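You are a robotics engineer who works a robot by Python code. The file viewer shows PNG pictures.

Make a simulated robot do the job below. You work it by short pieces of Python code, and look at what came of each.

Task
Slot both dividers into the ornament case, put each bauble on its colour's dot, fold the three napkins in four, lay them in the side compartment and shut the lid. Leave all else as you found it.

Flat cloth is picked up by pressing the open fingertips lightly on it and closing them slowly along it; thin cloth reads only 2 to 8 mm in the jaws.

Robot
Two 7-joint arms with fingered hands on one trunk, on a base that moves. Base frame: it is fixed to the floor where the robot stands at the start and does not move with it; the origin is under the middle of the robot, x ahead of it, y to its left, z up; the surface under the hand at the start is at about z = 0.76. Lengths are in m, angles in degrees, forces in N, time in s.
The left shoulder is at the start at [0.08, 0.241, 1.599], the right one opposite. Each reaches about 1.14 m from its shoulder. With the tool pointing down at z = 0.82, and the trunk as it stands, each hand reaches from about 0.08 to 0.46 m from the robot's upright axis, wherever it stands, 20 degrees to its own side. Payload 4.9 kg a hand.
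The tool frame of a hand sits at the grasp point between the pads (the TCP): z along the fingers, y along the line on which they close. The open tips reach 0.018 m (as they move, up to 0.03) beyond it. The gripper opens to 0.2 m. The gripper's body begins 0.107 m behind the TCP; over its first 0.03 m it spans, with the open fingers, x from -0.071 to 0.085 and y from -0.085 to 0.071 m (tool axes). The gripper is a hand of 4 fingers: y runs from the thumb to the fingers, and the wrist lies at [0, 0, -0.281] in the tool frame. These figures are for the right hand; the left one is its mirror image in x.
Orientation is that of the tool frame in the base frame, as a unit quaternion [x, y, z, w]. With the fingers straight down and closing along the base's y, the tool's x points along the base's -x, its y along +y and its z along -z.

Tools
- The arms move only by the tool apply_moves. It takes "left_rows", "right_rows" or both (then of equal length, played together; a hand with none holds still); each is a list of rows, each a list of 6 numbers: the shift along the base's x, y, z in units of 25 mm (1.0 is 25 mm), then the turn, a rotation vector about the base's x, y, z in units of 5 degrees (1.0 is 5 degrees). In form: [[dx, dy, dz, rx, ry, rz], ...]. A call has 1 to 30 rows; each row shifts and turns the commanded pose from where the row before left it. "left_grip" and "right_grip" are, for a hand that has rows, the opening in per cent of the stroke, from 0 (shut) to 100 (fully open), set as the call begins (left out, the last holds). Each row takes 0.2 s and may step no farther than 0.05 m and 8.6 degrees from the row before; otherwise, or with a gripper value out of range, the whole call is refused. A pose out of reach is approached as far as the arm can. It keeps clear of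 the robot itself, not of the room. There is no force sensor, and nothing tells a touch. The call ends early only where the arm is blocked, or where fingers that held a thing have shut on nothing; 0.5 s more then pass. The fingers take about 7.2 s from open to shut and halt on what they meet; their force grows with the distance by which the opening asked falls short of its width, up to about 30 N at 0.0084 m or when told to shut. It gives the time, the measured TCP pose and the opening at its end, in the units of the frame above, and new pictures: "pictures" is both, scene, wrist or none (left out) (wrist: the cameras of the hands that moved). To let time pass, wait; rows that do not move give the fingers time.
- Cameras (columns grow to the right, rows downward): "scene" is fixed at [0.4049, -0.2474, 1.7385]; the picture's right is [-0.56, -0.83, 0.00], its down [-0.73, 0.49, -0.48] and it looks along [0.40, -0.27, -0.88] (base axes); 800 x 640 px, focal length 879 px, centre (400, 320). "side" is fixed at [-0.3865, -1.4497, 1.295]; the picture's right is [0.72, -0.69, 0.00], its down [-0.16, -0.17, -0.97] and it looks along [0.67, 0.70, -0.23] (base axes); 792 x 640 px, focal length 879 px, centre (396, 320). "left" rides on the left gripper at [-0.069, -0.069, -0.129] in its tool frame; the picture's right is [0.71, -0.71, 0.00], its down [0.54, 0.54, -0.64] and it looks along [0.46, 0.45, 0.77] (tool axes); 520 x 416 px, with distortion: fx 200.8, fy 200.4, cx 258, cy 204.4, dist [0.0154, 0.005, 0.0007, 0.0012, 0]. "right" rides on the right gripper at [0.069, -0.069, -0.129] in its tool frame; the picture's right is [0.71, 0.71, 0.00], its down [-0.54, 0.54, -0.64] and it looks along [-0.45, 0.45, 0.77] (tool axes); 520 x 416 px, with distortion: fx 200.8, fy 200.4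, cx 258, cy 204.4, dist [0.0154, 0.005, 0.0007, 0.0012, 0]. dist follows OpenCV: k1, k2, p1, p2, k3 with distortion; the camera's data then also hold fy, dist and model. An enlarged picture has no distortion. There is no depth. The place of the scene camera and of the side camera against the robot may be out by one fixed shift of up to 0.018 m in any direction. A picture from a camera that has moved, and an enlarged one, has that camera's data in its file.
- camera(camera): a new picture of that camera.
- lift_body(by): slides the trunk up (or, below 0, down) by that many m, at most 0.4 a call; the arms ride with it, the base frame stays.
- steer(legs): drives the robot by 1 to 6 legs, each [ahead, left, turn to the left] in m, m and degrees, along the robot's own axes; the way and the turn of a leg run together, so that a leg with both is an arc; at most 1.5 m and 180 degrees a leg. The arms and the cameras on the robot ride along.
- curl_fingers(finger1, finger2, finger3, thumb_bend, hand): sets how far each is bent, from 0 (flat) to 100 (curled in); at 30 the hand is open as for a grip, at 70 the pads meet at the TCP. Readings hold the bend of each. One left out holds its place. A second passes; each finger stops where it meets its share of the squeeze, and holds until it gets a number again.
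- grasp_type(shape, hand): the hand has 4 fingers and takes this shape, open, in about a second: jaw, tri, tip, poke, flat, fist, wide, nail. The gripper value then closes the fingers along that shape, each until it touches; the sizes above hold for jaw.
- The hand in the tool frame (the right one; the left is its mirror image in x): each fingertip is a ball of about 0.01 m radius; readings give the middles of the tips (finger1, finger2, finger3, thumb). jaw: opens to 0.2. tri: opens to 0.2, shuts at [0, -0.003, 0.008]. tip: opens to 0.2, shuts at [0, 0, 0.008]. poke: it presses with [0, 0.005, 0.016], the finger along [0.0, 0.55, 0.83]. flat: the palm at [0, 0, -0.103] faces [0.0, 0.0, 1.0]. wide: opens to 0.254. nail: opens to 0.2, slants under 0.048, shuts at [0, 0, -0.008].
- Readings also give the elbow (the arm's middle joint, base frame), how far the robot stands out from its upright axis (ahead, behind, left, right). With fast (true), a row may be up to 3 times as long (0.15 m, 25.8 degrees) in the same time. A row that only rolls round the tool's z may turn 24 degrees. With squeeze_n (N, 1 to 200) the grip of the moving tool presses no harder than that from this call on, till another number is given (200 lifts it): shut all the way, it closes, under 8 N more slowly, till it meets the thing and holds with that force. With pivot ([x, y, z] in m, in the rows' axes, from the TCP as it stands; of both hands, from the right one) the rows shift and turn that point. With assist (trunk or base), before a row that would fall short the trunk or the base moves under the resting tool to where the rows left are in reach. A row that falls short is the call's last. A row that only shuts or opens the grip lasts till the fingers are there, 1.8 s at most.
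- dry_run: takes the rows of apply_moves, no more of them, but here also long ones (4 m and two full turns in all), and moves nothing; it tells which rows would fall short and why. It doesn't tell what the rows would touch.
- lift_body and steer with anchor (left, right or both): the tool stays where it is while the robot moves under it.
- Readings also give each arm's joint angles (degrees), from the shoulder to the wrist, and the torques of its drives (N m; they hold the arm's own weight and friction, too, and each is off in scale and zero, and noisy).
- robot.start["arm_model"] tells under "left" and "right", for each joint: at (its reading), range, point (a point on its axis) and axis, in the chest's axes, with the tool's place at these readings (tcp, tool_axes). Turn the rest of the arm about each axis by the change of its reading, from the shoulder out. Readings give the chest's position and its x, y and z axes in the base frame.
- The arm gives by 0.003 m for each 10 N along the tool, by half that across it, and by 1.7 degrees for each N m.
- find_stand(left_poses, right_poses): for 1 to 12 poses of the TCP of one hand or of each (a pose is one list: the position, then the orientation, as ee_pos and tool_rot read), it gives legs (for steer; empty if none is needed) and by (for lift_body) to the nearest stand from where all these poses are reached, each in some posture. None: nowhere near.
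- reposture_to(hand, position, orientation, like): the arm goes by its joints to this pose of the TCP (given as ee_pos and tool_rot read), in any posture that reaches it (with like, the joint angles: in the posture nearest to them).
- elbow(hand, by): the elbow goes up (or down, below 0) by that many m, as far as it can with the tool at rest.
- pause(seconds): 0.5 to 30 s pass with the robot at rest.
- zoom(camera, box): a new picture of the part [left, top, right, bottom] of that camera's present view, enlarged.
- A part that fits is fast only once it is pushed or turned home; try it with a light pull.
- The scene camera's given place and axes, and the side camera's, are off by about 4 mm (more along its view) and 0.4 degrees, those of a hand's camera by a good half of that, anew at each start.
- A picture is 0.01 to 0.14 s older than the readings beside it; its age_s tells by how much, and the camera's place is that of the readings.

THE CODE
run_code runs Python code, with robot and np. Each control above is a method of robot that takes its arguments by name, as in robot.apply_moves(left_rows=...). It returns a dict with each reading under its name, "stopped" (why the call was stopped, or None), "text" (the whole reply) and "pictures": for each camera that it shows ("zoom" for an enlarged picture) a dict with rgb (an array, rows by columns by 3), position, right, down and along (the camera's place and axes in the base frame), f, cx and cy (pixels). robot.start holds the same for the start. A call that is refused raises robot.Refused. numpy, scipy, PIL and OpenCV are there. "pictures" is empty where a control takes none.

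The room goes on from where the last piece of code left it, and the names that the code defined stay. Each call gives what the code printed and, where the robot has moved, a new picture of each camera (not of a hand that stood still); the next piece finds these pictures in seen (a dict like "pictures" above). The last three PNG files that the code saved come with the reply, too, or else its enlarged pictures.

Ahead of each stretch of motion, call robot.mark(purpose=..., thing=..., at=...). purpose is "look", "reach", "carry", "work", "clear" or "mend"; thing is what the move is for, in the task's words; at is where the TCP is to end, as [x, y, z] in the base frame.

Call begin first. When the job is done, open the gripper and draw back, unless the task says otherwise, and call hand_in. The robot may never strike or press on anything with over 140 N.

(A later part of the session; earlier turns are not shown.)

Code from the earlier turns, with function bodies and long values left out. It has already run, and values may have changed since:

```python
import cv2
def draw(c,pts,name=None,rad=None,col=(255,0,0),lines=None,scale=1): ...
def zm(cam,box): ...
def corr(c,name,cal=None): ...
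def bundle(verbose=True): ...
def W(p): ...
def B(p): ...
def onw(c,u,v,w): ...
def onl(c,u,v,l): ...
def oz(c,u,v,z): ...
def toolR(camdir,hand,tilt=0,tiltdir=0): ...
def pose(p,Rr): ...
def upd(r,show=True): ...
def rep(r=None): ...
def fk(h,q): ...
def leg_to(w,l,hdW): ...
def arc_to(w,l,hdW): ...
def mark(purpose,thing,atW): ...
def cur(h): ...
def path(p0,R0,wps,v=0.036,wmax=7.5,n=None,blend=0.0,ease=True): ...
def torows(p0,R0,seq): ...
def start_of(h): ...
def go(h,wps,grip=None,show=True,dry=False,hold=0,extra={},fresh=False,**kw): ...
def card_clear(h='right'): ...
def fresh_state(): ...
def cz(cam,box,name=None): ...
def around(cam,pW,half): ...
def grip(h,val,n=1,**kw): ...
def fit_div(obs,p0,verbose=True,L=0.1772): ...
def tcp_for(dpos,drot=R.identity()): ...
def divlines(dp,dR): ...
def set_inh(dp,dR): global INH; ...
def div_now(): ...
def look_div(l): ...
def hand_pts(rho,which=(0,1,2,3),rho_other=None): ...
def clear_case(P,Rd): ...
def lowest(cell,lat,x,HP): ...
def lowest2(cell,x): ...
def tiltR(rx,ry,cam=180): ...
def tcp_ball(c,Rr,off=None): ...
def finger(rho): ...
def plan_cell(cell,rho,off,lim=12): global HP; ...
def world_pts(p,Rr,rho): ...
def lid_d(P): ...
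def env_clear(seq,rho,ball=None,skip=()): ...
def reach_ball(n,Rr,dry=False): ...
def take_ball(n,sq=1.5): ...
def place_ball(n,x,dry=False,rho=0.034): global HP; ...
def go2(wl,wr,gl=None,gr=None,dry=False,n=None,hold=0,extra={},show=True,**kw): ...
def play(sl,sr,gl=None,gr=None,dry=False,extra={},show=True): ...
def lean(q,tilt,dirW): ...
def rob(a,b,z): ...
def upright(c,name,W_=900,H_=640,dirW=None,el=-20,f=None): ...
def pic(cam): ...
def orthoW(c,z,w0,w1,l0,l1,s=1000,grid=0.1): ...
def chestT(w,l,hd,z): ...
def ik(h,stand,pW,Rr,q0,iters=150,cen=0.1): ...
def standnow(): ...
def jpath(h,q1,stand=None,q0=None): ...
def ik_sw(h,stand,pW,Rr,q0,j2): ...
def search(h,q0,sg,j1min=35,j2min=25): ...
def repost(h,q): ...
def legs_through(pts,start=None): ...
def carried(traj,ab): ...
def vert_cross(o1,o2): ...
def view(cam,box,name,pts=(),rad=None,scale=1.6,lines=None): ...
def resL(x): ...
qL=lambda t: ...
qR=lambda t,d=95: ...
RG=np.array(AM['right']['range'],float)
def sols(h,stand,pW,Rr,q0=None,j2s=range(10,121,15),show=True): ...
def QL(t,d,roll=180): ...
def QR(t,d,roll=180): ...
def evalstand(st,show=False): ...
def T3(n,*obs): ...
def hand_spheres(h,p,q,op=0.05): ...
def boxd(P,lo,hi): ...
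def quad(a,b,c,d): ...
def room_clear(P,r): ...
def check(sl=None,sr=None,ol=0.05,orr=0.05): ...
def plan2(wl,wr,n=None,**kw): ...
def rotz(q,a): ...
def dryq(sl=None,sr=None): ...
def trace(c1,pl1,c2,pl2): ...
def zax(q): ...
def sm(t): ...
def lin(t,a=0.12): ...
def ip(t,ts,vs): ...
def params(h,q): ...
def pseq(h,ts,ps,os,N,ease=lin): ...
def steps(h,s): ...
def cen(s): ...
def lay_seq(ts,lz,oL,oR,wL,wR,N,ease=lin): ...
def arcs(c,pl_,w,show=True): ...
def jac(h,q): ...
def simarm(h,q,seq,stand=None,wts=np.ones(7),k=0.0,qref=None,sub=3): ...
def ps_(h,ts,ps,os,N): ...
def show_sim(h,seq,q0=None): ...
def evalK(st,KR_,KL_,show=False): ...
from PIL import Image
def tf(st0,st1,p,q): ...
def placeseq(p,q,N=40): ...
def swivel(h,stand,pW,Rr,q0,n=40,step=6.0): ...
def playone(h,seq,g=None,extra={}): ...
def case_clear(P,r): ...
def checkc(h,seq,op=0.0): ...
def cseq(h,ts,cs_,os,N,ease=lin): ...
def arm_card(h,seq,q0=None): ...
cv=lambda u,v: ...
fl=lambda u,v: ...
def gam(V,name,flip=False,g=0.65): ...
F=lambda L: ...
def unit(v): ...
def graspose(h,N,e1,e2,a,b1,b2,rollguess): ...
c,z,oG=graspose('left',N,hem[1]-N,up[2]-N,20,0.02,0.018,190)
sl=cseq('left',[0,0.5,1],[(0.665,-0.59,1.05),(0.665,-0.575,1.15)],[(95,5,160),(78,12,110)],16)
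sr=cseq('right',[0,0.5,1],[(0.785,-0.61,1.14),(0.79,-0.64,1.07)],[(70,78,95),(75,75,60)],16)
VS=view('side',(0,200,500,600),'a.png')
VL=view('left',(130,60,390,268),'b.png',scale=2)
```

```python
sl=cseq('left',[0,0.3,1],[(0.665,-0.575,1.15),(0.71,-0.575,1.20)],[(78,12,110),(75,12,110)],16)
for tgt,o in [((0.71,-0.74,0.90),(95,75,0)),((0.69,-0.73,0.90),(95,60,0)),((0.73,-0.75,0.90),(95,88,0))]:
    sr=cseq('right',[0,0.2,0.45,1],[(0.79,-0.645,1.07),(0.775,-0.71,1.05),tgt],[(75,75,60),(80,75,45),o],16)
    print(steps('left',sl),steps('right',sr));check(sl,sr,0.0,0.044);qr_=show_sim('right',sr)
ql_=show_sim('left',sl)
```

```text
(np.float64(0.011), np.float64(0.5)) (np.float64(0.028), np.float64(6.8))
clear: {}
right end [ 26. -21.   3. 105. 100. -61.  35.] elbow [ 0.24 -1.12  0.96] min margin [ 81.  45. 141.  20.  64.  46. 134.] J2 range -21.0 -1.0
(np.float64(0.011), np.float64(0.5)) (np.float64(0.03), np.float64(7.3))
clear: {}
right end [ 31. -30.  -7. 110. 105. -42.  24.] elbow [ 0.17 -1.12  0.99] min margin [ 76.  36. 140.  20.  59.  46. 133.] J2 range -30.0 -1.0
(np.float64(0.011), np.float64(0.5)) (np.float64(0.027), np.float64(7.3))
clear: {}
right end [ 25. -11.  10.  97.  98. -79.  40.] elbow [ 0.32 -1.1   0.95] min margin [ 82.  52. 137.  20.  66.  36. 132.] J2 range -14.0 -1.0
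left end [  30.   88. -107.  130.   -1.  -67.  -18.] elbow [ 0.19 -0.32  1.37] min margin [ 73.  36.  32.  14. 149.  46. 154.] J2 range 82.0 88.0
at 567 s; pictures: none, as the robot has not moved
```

```python
rep()
sr=cseq('right',[0,0.4,1],[(0.79,-0.645,1.07),(0.775,-0.72,1.05)],[(75,75,60),(80,76,45)],9)
qr_=show_sim('right',sr)
TG=(0.73,-0.75,0.90);QG=QR(95,82,0)
q1,e,_=ik('right',standnow(),TG,QG,np.array([25,-11,10,97,98,-79,40.]),cen=0.0);print(q1.round(0),e)
chain=pseq('right',[0,0.15,0.4,0.55,0.8,1],[TG,(0.73,-0.62,0.96),(0.838,-0.627,1.06),(0.841,-0.672,0.94),(0.841,-0.45,0.846),(0.841,-0.65,0.788)],[(95,82,0),(105,82,0),(50,92,90),(48,90,90),(45,90,90),(45,90,90)],40)
for q,e in swivel('right',standnow(),TG,QG,q1,n=12,step=14):
    d,sk,T,E=jpath('right',q,q0=qr_)
    Qs,e2=simarm('right',q,chain);m=np.minimum(Qs-RG[:,0],RG[:,1]-Qs)
    print(q.round(0),e.round(2),round(d,3),round(sk,3),'|',Qs[15].round(0),Qs[-1].round(0),e2.round(2),m.min(0).round(0))
```

```text
t 564.7 base W [ 0.134 -0.963] hd 43.9 chest z 1.3924
left tcp [ 0.658  -0.5774  1.1506] grip 0.0 elbow [ 0.149 -0.312  1.316] q [34.3, 82.4, -115.4, 133.3, -15.5, -69.3, -16.1]
right tcp [ 0.7869 -0.6471  1.0726] grip 0.0043 elbow [ 0.385 -1.07   0.945] q [16.3, -1.4, 1.9, 126.2, 52.1, -67.7, 32.9]
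right end [ 22.  -9.   7. 126.  68. -70.  35.] elbow [ 0.33 -1.1   0.95] min margin [ 85.  57. 140.  21.  96.  45. 137.] J2 range -9.0 -1.0
[ 26. -15.   7. 100.  99. -71.  38.] 7.609389711202656e-14
[101. -24. -42. 100.  78. -97.  38.] [ 0.3  -0.94  0.97] 0.029 0.011 | [ 107.  -33. -103.  124.   25. -115.  -23.] [107. -25. -88.  96.  20. -96. -43.] [ 0.31 -0.9   0.99] [  0.  22.  44.  23.  82.   0. 125.]
[ 91. -21. -38. 100.  82. -92.  38.] [ 0.29 -0.97  0.96] 0.022 0.002 | [ 69.  43. -71. 110.  68. -71.  21.] [ 76.  29. -83.  89.  60. -58.  -2.] [ 0.57 -1.16  1.01] [ 14.  44.  64.  34.  75.  23. 134.]
[ 80. -18. -31. 100.  86. -87.  39.] [ 0.29 -1.    0.96] 0.016 0.0 | [ 64.  35. -61. 110.  63. -79.  17.] [ 71.  21. -70.  89.  54. -66.  -7.] [ 0.53 -1.12  0.98] [ 27.  48.  77.  34.  69.  28. 133.]
[ 69. -17. -24. 100.  89. -83.  39.] [ 0.28 -1.03  0.95] 0.012 0.0 | [ 57.  30. -50. 110.  59. -85.  14.] [ 63.  16. -56.  89.  50. -71. -11.] [ 0.51 -1.09  0.97] [ 38.  49.  91.  34.  64.  29. 133.]
[ 58. -15. -17. 100.  92. -80.  39.] [ 0.28 -1.05  0.95] 0.009 0.0 | [ 49.  26. -39. 110.  56. -90.  11.] [ 53.  13. -43.  89.  47. -73. -14.] [ 0.49 -1.07  0.97] [ 49.  51. 102.  34.  61.  25. 133.]
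[ 47. -15.  -9. 100.  94. -77.  39.] [ 0.29 -1.07  0.95] 0.007 0.0 | [ 41.  24. -28. 110.  53. -93.   8.] [ 44.  12. -30.  89.  45. -75. -16.] [ 0.48 -1.06  0.96] [ 60.  51. 113.  34.  58.  21. 133.]
[ 36. -15.  -1. 100.  96. -74.  39.] [ 0.29 -1.09  0.95] 0.007 0.0 | [ 32.  22. -17. 110.  50. -96.   6.] [ 34.  11. -19.  89.  43. -77. -18.] [ 0.48 -1.05  0.96] [ 71.  52. 123.  34.  56.  18. 134.]
[ 26. -15.   7. 100.  99. -71.  38.] [ 0.29 -1.11  0.95] 0.01 0.0 | [ 24.  22.  -7. 110.  48. -99.   3.] [ 25.  10.  -8.  89.  42. -78. -19.] [ 0.47 -1.04  0.96] [ 80.  51. 133.  34.  54.  15. 134.]
[ 15. -15.  15. 100. 101. -68.  38.] [ 0.3  -1.13  0.95] 0.014 0.0 | [  16.   22.    3.  110.   45. -101.    1.] [ 17.  10.   2.  89.  40. -79. -20.] [ 0.47 -1.03  0.96] [ 89.  51. 133.  34.  52.  13. 135.]
[  4. -16.  22. 100. 104. -65.  37.] [ 0.3  -1.15  0.95] 0.019 0.0 | [   8.   22.   13.  110.   43. -103.   -1.] [  8.  10.  12.  89.  39. -80. -22.] [ 0.46 -1.02  0.96] [ 97.  50. 125.  34.  51.  11. 136.]
[ -7. -18.  29. 100. 108. -61.  36.] [ 0.31 -1.17  0.96] 0.027 0.0 | [   0.   23.   22.  110.   40. -106.   -4.] [  0.  11.  22.  89.  38. -81. -23.] [ 0.46 -1.01  0.96] [ 97.  49. 118.  34.  48.   9. 136.]
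[-18. -20.  36. 100. 112. -57.  34.] [ 0.32 -1.2   0.96] 0.036 0.0 | [  -7.   24.   30.  110.   37. -108.   -6.] [ -7.  12.  31.  89.  36. -82. -24.] [ 0.45 -1.    0.96] [ 87.  46. 107.  34.  46.   7. 136.]
[-28. -23.  41. 100. 117. -52.  32.] [ 0.34 -1.23  0.97] 0.047 0.0 | [ -13.   26.   39.  110.   34. -110.   -9.] [-14.  13.  40.  89.  34. -84. -26.] [ 0.45 -0.98  0.96] [ 75.  44.  95.  34.  42.   5. 136.]
[-37. -26.  44. 100. 124. -48.  28.] [ 0.36 -1.25  0.98] 0.061 0.0 | [ -18.   28.   46.  110.   31. -112.  -13.] [-21.  14.  48.  89.  32. -85. -28.] [ 0.44 -0.97  0.97] [ 60.  40.  78.  34.  38.   3. 135.]
[-45. -30.  46. 100. 132. -43.  23.] [ 0.38 -1.28  0.99] 0.077 0.0 | [-107.  -55.   96.  110.   74.  -58.   26.] [-105.  -43.   82.   89.   69.  -45.    7.] [ 0.64 -1.2   1.06] [  0.  10.  51.  34.  31.  57. 132.]
[-51. -34.  47. 100. 141. -39.  17.] [ 0.41 -1.3   1.01] 0.093 0.0 | [-107.  -66.   83.  110.   83.  -40.   31.] [-105.  -44.   81.   89.   70.  -44.    7.] [ 0.64 -1.2   1.07] [  0.   0.  59.  34.  23.  70. 115.]
[-57. -37.  47. 100. 150. -36.  10.] [ 0.44 -1.32  1.02] 0.109 0.0 | [-107.  -66.   63.  113.  129.   -3.   14.] [-105.  -45.   80.   89.   70.  -43.    7.] [ 0.64 -1.2   1.07] [  0.   0.  61.  32.  13.  72. 135.]
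[-62. -41.  47. 100. 160. -34.   2.] [ 0.46 -1.33  1.04] 0.126 0.0 | [-107.  -66.   63.  113.  144.   -2.    1.] [-107.  -66.   46.   91.  164.    1.  -44.] [ 0.72 -1.25  1.19] [  0.   0.  83.  32.   0.  79. 128.]
at 567 s; pictures: none, as the robot has not moved
```

```python
sl=cseq('left',[0,0.35,1],[(0.665,-0.575,1.15),(0.71,-0.575,1.20)],[(78,12,110),(75,12,110)],18)
sr=cseq('right',[0,0.25,0.5,1],[(0.789,-0.644,1.07),(0.775,-0.725,1.05),(0.73,-0.745,0.90)],[(75,75,60),(80,76,45),(95,82,0)],18)
print(steps('left',sl),steps('right',sr));check(sl,sr,0.0,0.044)
mark('reach','blue napkin',(0.73,-0.63,0.96))
r=play(sl+[sl[-1]]*5,sr+[sr[-1]]*5,gr=22)
VS=view('side',(0,200,500,640),'a.png');gam(VS,'a.png')
VR=view('right',(130,0,390,240),'b.png',scale=2);gam(VR,'b.png')
cl=pic('left');Image.fromarray(cv2.resize(cl['rgb'],None,fx=2,fy=2,interpolation=cv2.INTER_CUBIC)).save('c.png')
```

```text
(np.float64(0.01), np.float64(0.4)) (np.float64(0.028), np.float64(6.9))
clear: {}
ok t 573.1 chest 1.3927
  left tcp [ 0.7022 -0.5765  1.2014] err mm [-0.3  0.1 -0.7] rot 0.1 grip 0.0 elbow [ 0.185 -0.317  1.37 ] q [30.0, 88.7, -106.9, 130.2, -0.8, -67.5, -18.1]
  right tcp [ 0.728  -0.7528  0.8995] err mm [-0.9  0.1  0.2] rot 0.5 grip 0.0437 elbow [ 0.285 -1.109  0.951] q [27.4, -15.3, 5.6, 100.6, 98.6, -71.2, 38.0]
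at 573 s; pictures: scene, right, left, side, a.png, b.png, c.png
```

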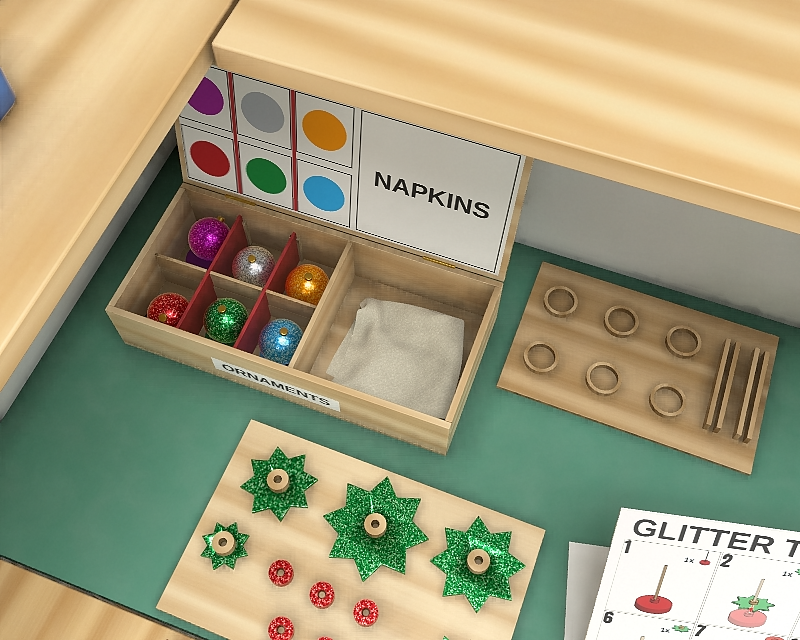

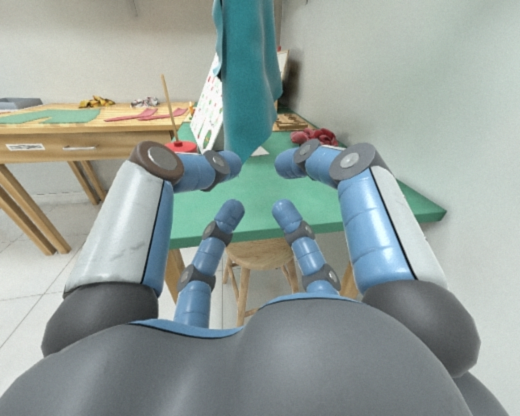

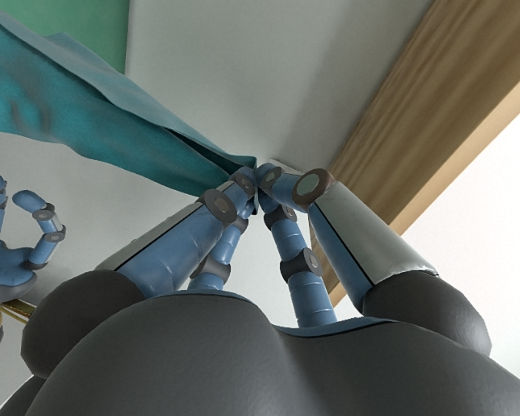

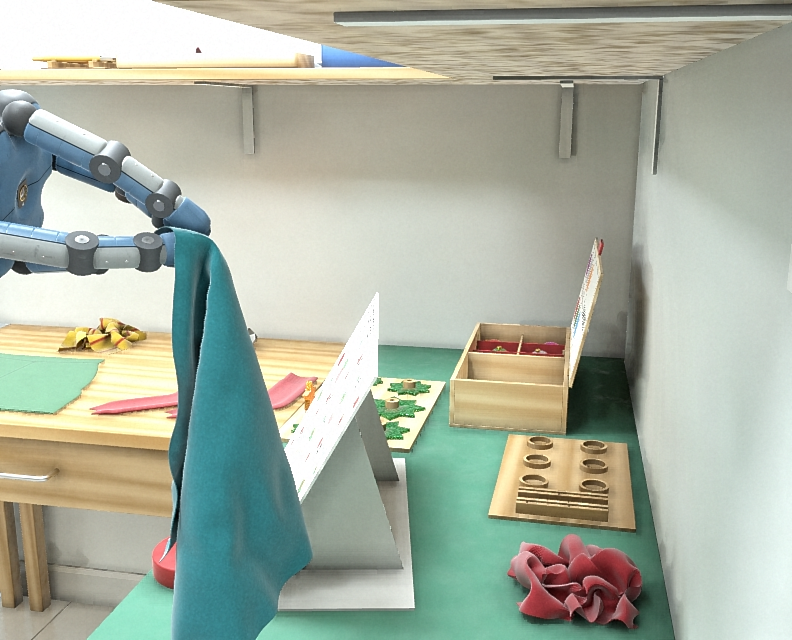

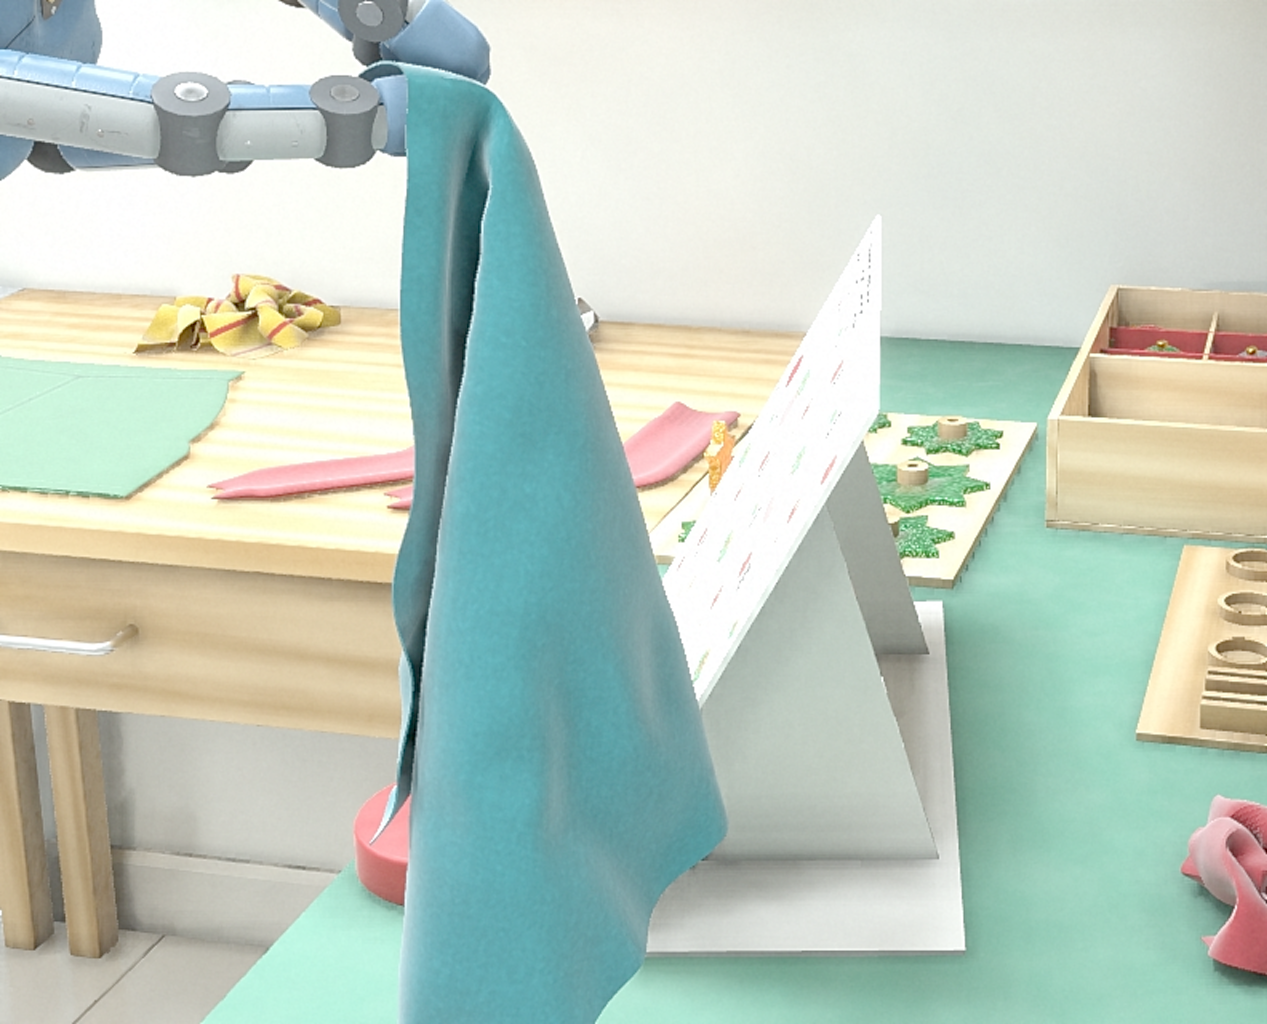

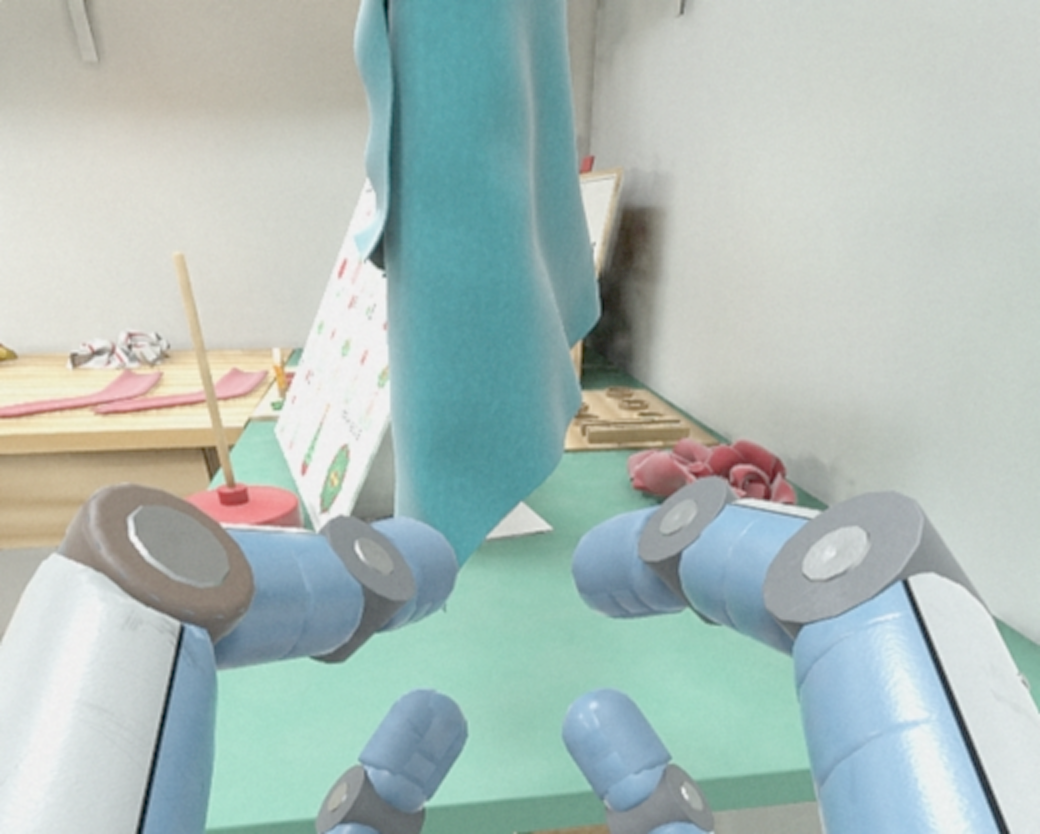

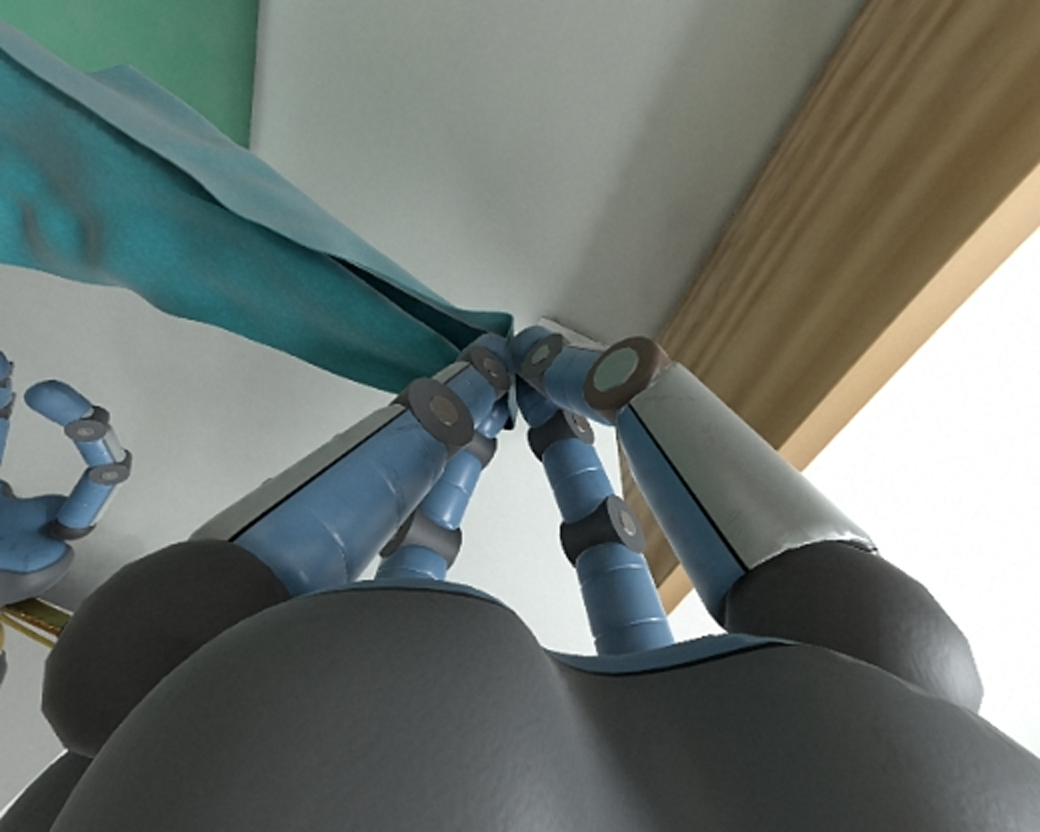

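```python
VS=view('side',(110,440,260,600),'a.png');gam(VS,'a.png')
VR=view('right',(185,0,285,110),'b.png',scale=2);gam(VR,'b.png')
VL=view('left',(0,0,200,160),'c.png',scale=2);gam(VL,'c.png')
```

```text
at 573 s; pictures: a.png, b.png, c.png
```

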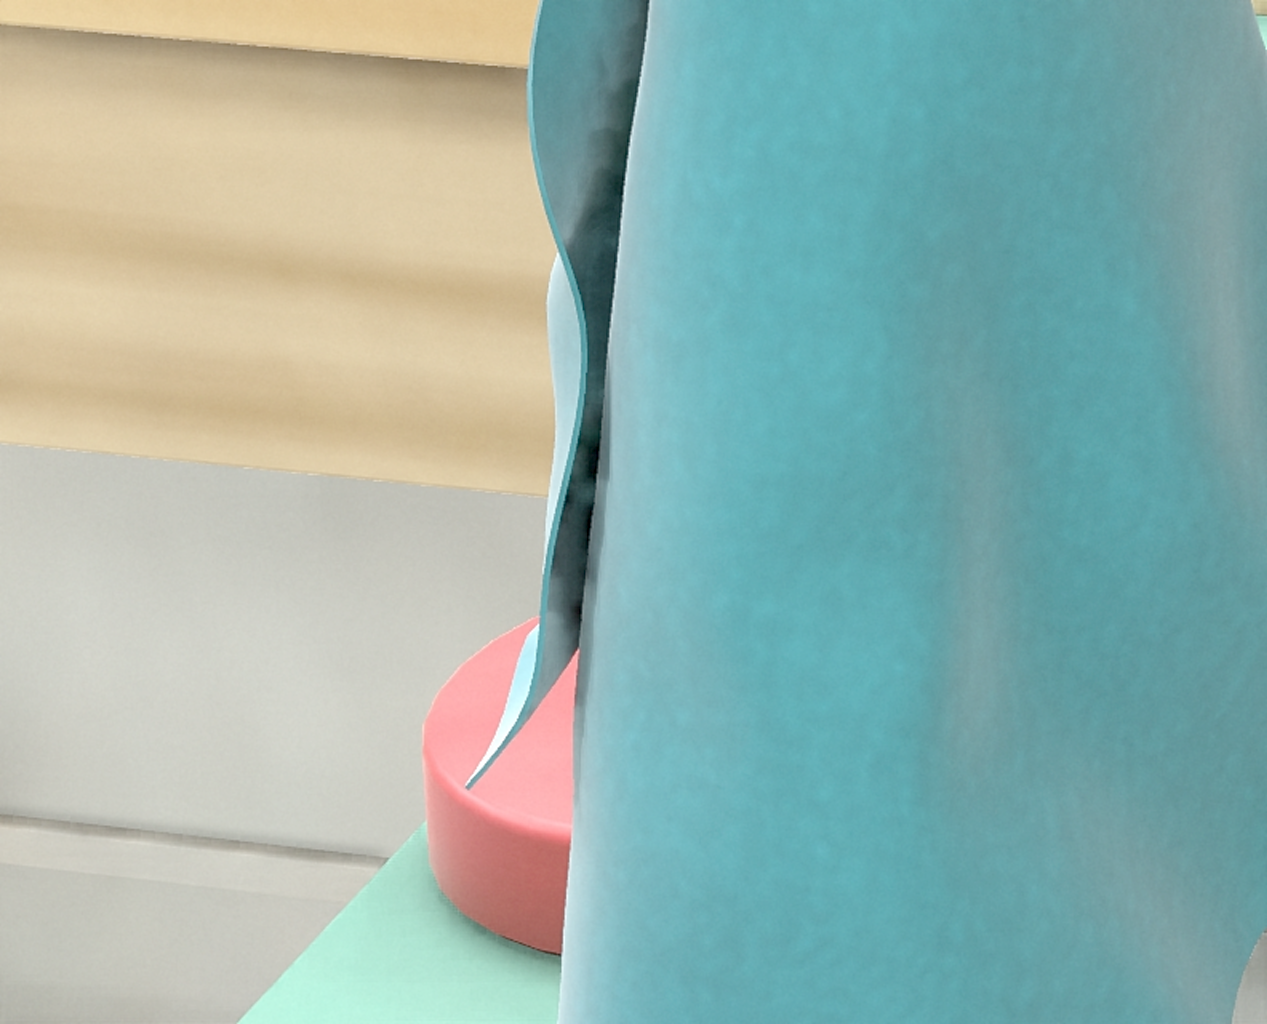

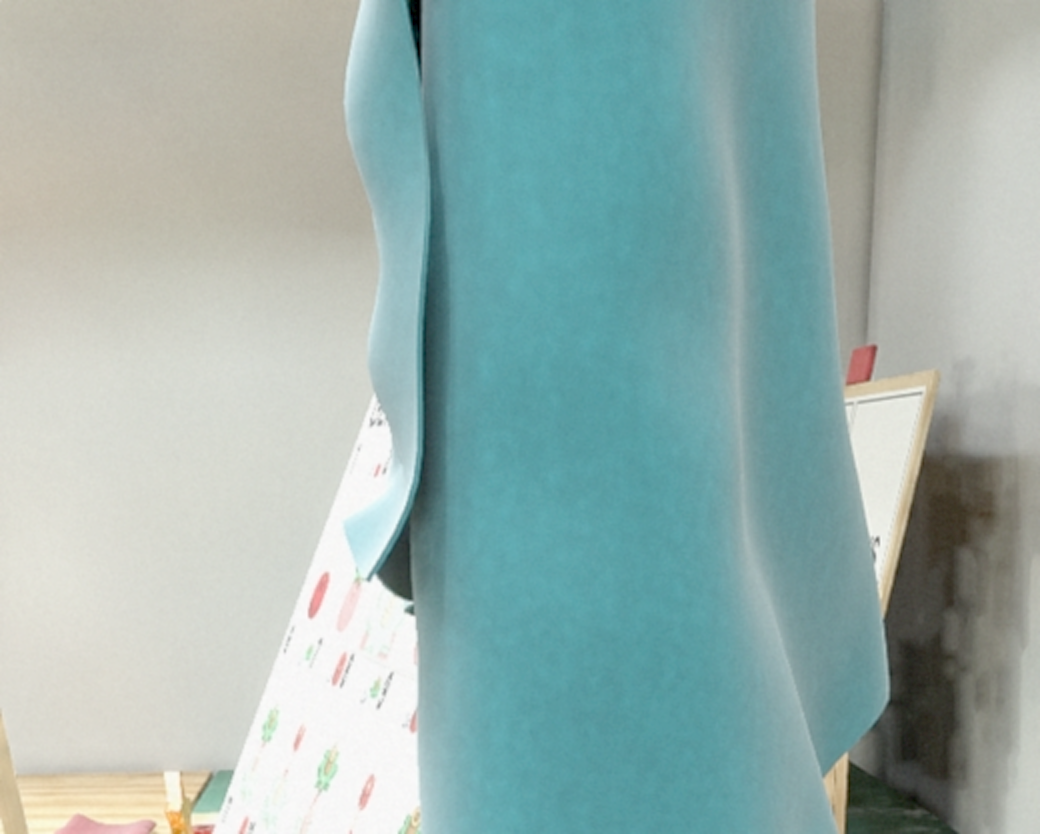

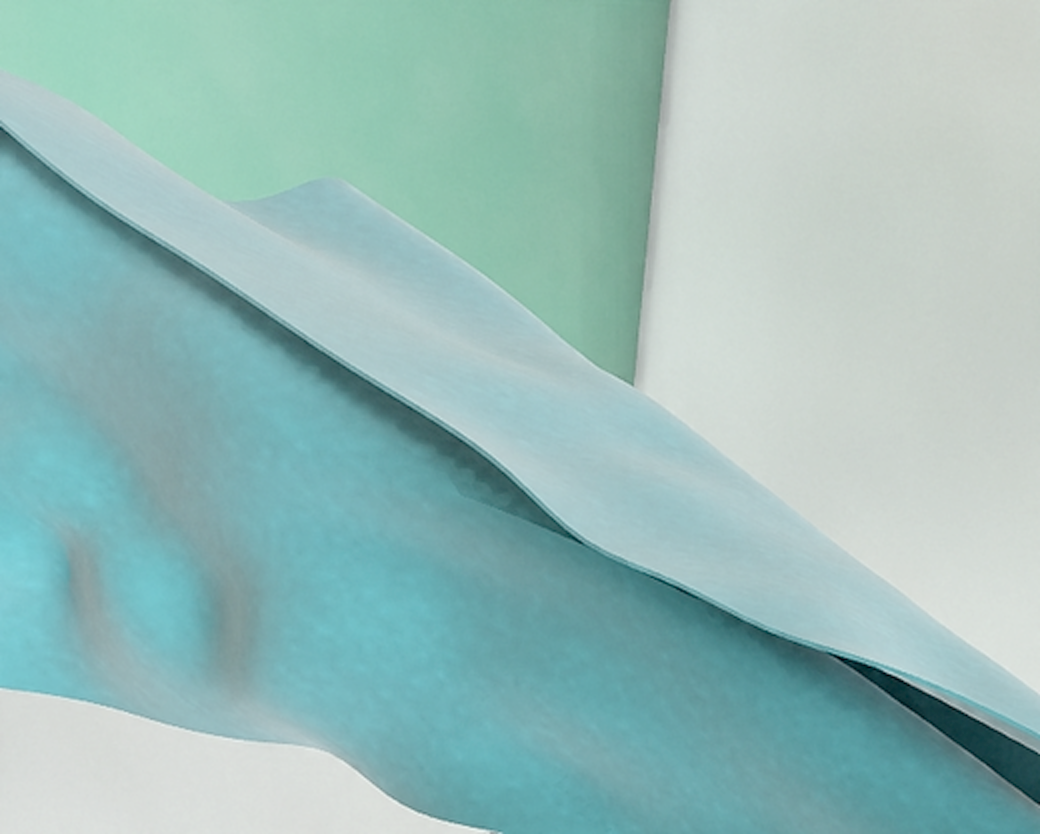

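```python
Fc=T3('F',(VS,467,788),(VR,366,578))
T3('F alt',(VS,467,788),(VR,345,522))
up=trace(VS,[(500,745),(532,692),(542,600),(565,480),(583,360),(560,250),(531,100)],VR,[(366,578),(390,545),(410,505),(421,450),(423,340),(428,200),(420,80),(405,0)])
hem=trace(VR,[(345,522)],VS,[(467,788),(500,720),(530,630),(540,622)])
dr=trace(VS,[(560,1000),(575,750),(590,520),(610,330)],VR,[(420,830),(412,600),(415,480),(428,250),(422,50)])
print(cen(cur('left')))
for u,v in [(580,650),(555,680)]: 
    trace(VS,[(u,v)],VR,[(375,575),(395,597),(412,600)])
```

```text
F [ 0.7011 -0.6262  0.9746] [0.1 0.1] d from L 0.232 R 0.15
F alt [ 0.7014 -0.6311  0.9794] [3. 3.] d from L 0.229 R 0.148
(500, 745) [ 0.7075 -0.6302  0.9826] 0.0
(532, 692) [ 0.709  -0.6251  0.9864] 0.0
(542, 600) [ 0.7109 -0.6251  0.9976] 0.0
(565, 480) [ 0.7128 -0.6216  1.0105] 0.0
(583, 360) [ 0.7136 -0.6174  1.0229] 0.0
(560, 250) [ 0.712  -0.6168  1.0349] 0.7
(531, 100) [ 0.7073 -0.6018  1.0417] 7.1
(345, 522) [ 0.6981 -0.6042  0.9807] 0.0
(560, 1000) [ 0.7053 -0.6157  0.9428] 0.1
(575, 750) [ 0.707  -0.6116  0.972 ] 0.0
(590, 520) [ 0.7116 -0.6138  1.0018] 0.0
(610, 330) [ 0.7138 -0.6109  1.0235] 0.0
[ 0.7097 -0.5749  1.1993]
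(580, 650) [ 0.7007 -0.5949  0.9743] 1.0
(555, 680) [ 0.701  -0.6023  0.9745] 0.9
at 573 s; pictures: none, as the robot has not moved
```

```python
sl=cseq('left',[0,1],[(0.715,-0.57,1.185)],[(45,14,80)],9)
print(steps('left',sl));check(sl,None,0.0,0.044);ql_=show_sim('left',sl)
mark('carry','blue napkin',(0.71,-0.57,1.19))
r=playone('left',sl+[sl[-1]]*5)
VS=view('side',(0,200,500,640),'a.png');gam(VS,'a.png')
VR=view('right',(150,0,350,180),'b.png',scale=2);gam(VR,'b.png')
```

```text
(np.float64(0.002), np.float64(5.3))
clear: {'Lshelf': (0.07, 8)}
left end [  21.  116. -110.  119.   52.  -50.  -53.] elbow [ 0.23 -0.38  1.58] min margin [ 78.   8.  37.  17. 112.  48. 119.] J2 range 90.0 116.0
ok t 576.0 left tcp [ 0.7099 -0.5716  1.1904] err mm [ 0.4 -0.2 -0.3] grip 0.0 elbow [ 0.223 -0.358  1.528] q [23.5, 108.9, -103.3, 120.0, 51.3, -56.1, -59.0] chest 1.392
at 577 s; pictures: scene, left, side, a.png, b.png
```

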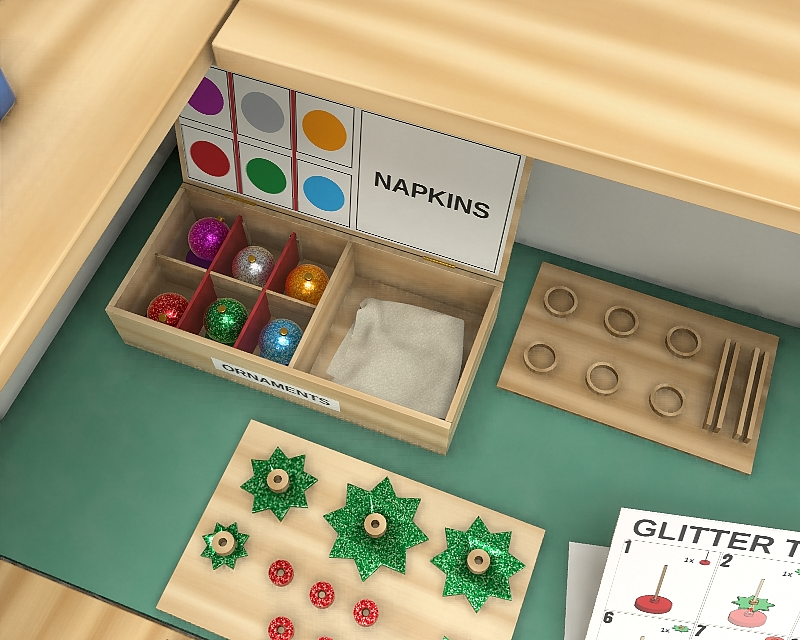

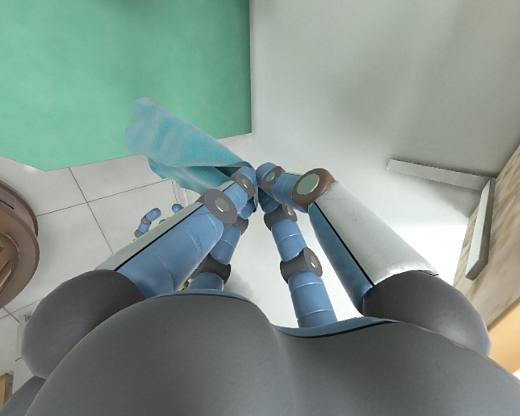

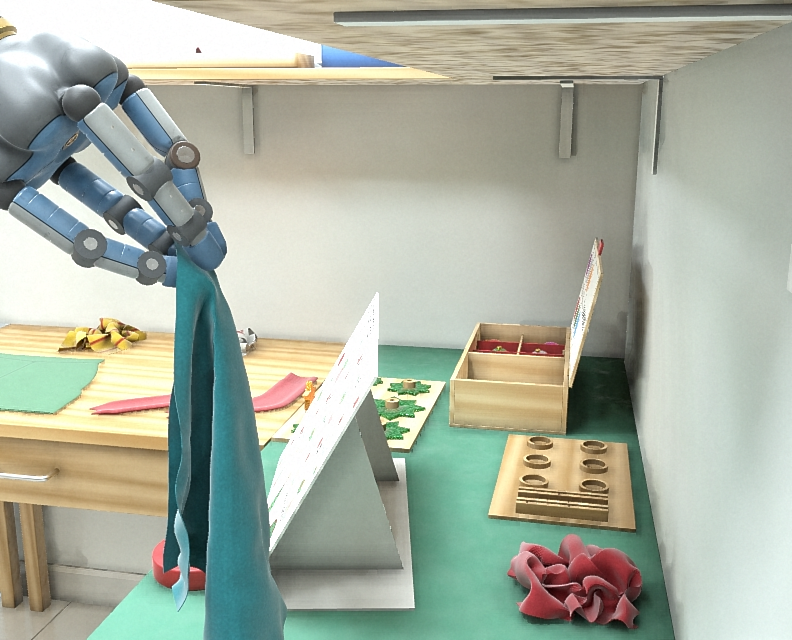

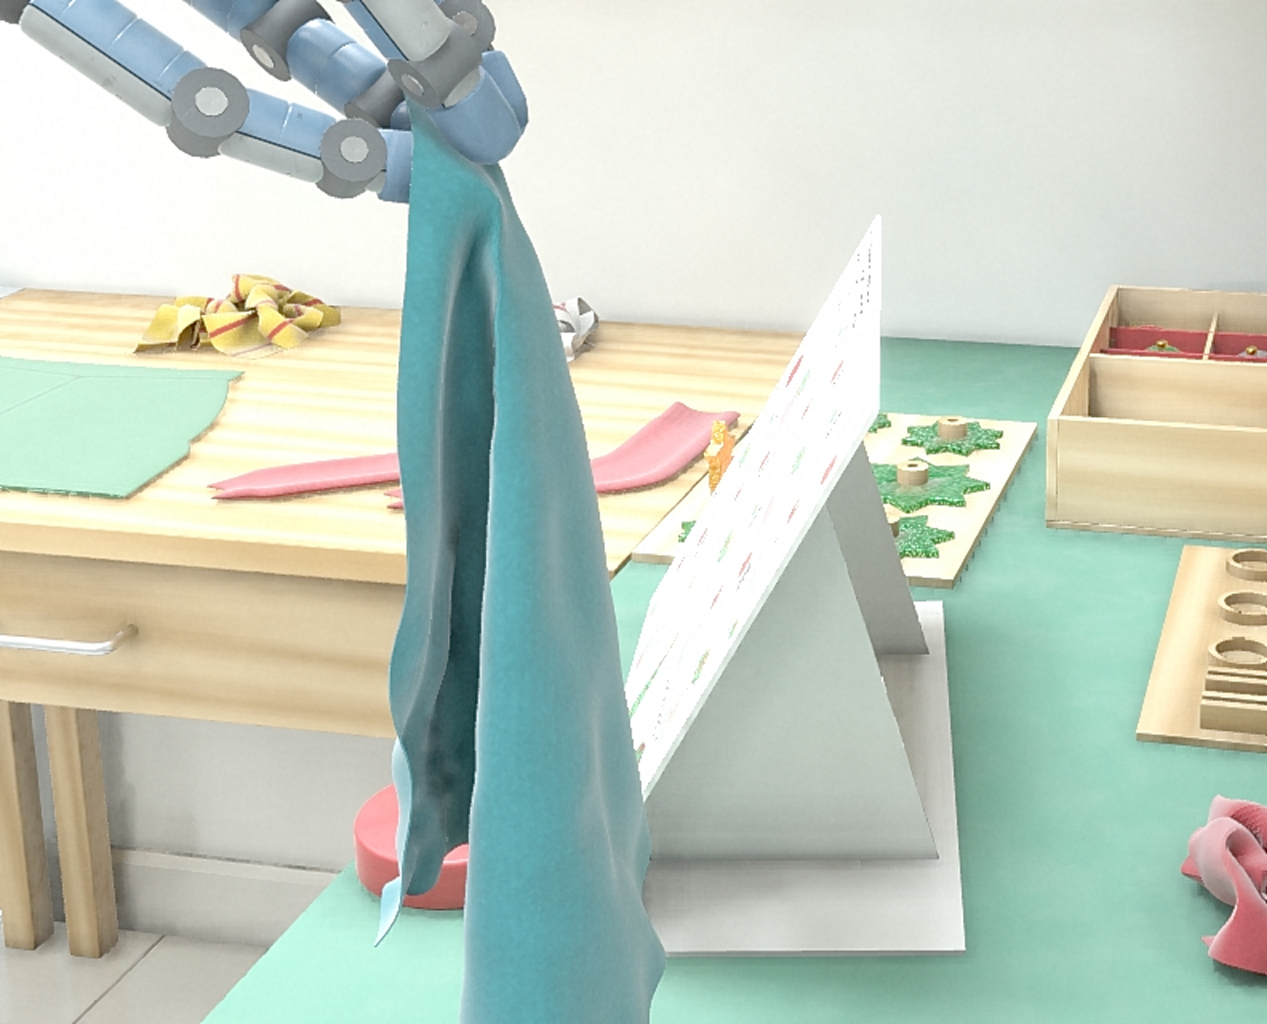

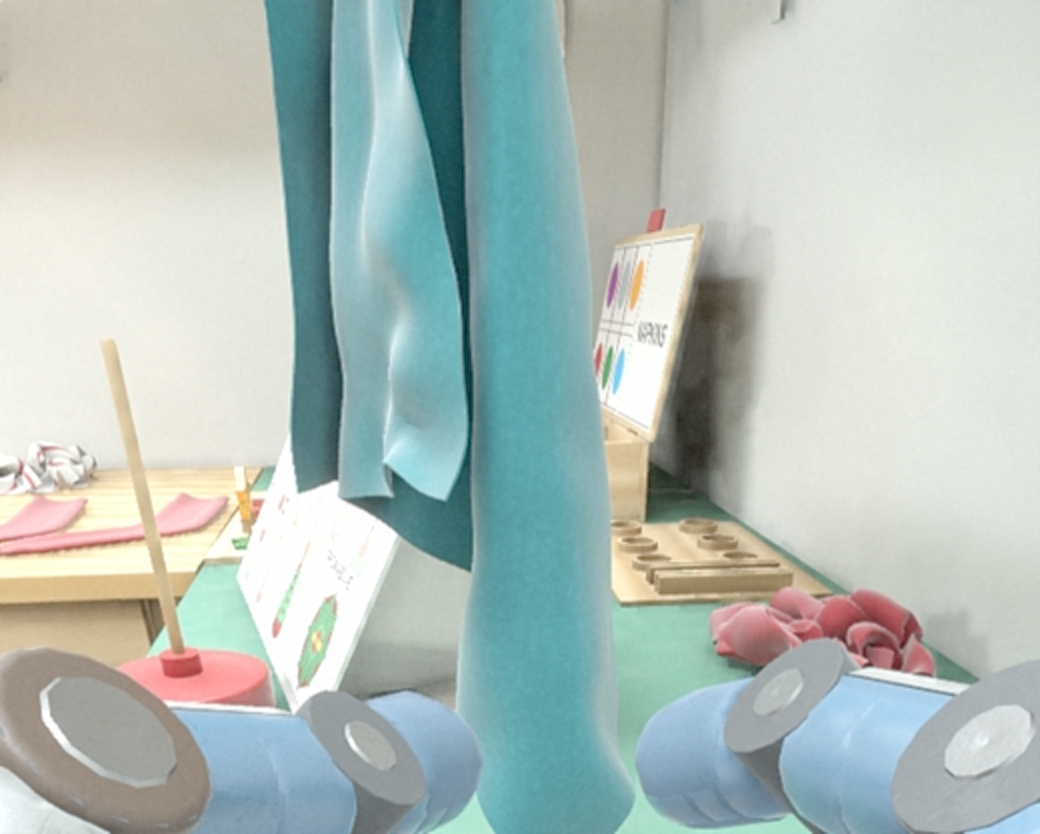

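```python
r=upd(robot.pause(seconds=1.5),False)
VS=view('side',(110,460,280,640),'a.png');gam(VS,'a.png')
VR=view('right',(180,10,300,130),'b.png',scale=2);gam(VR,'b.png')
VL=view('left',(100,80,260,220),'c.png',scale=2);gam(VL,'c.png')
```

```text
at 579 s; pictures: scene, side, a.png, b.png, c.png
```

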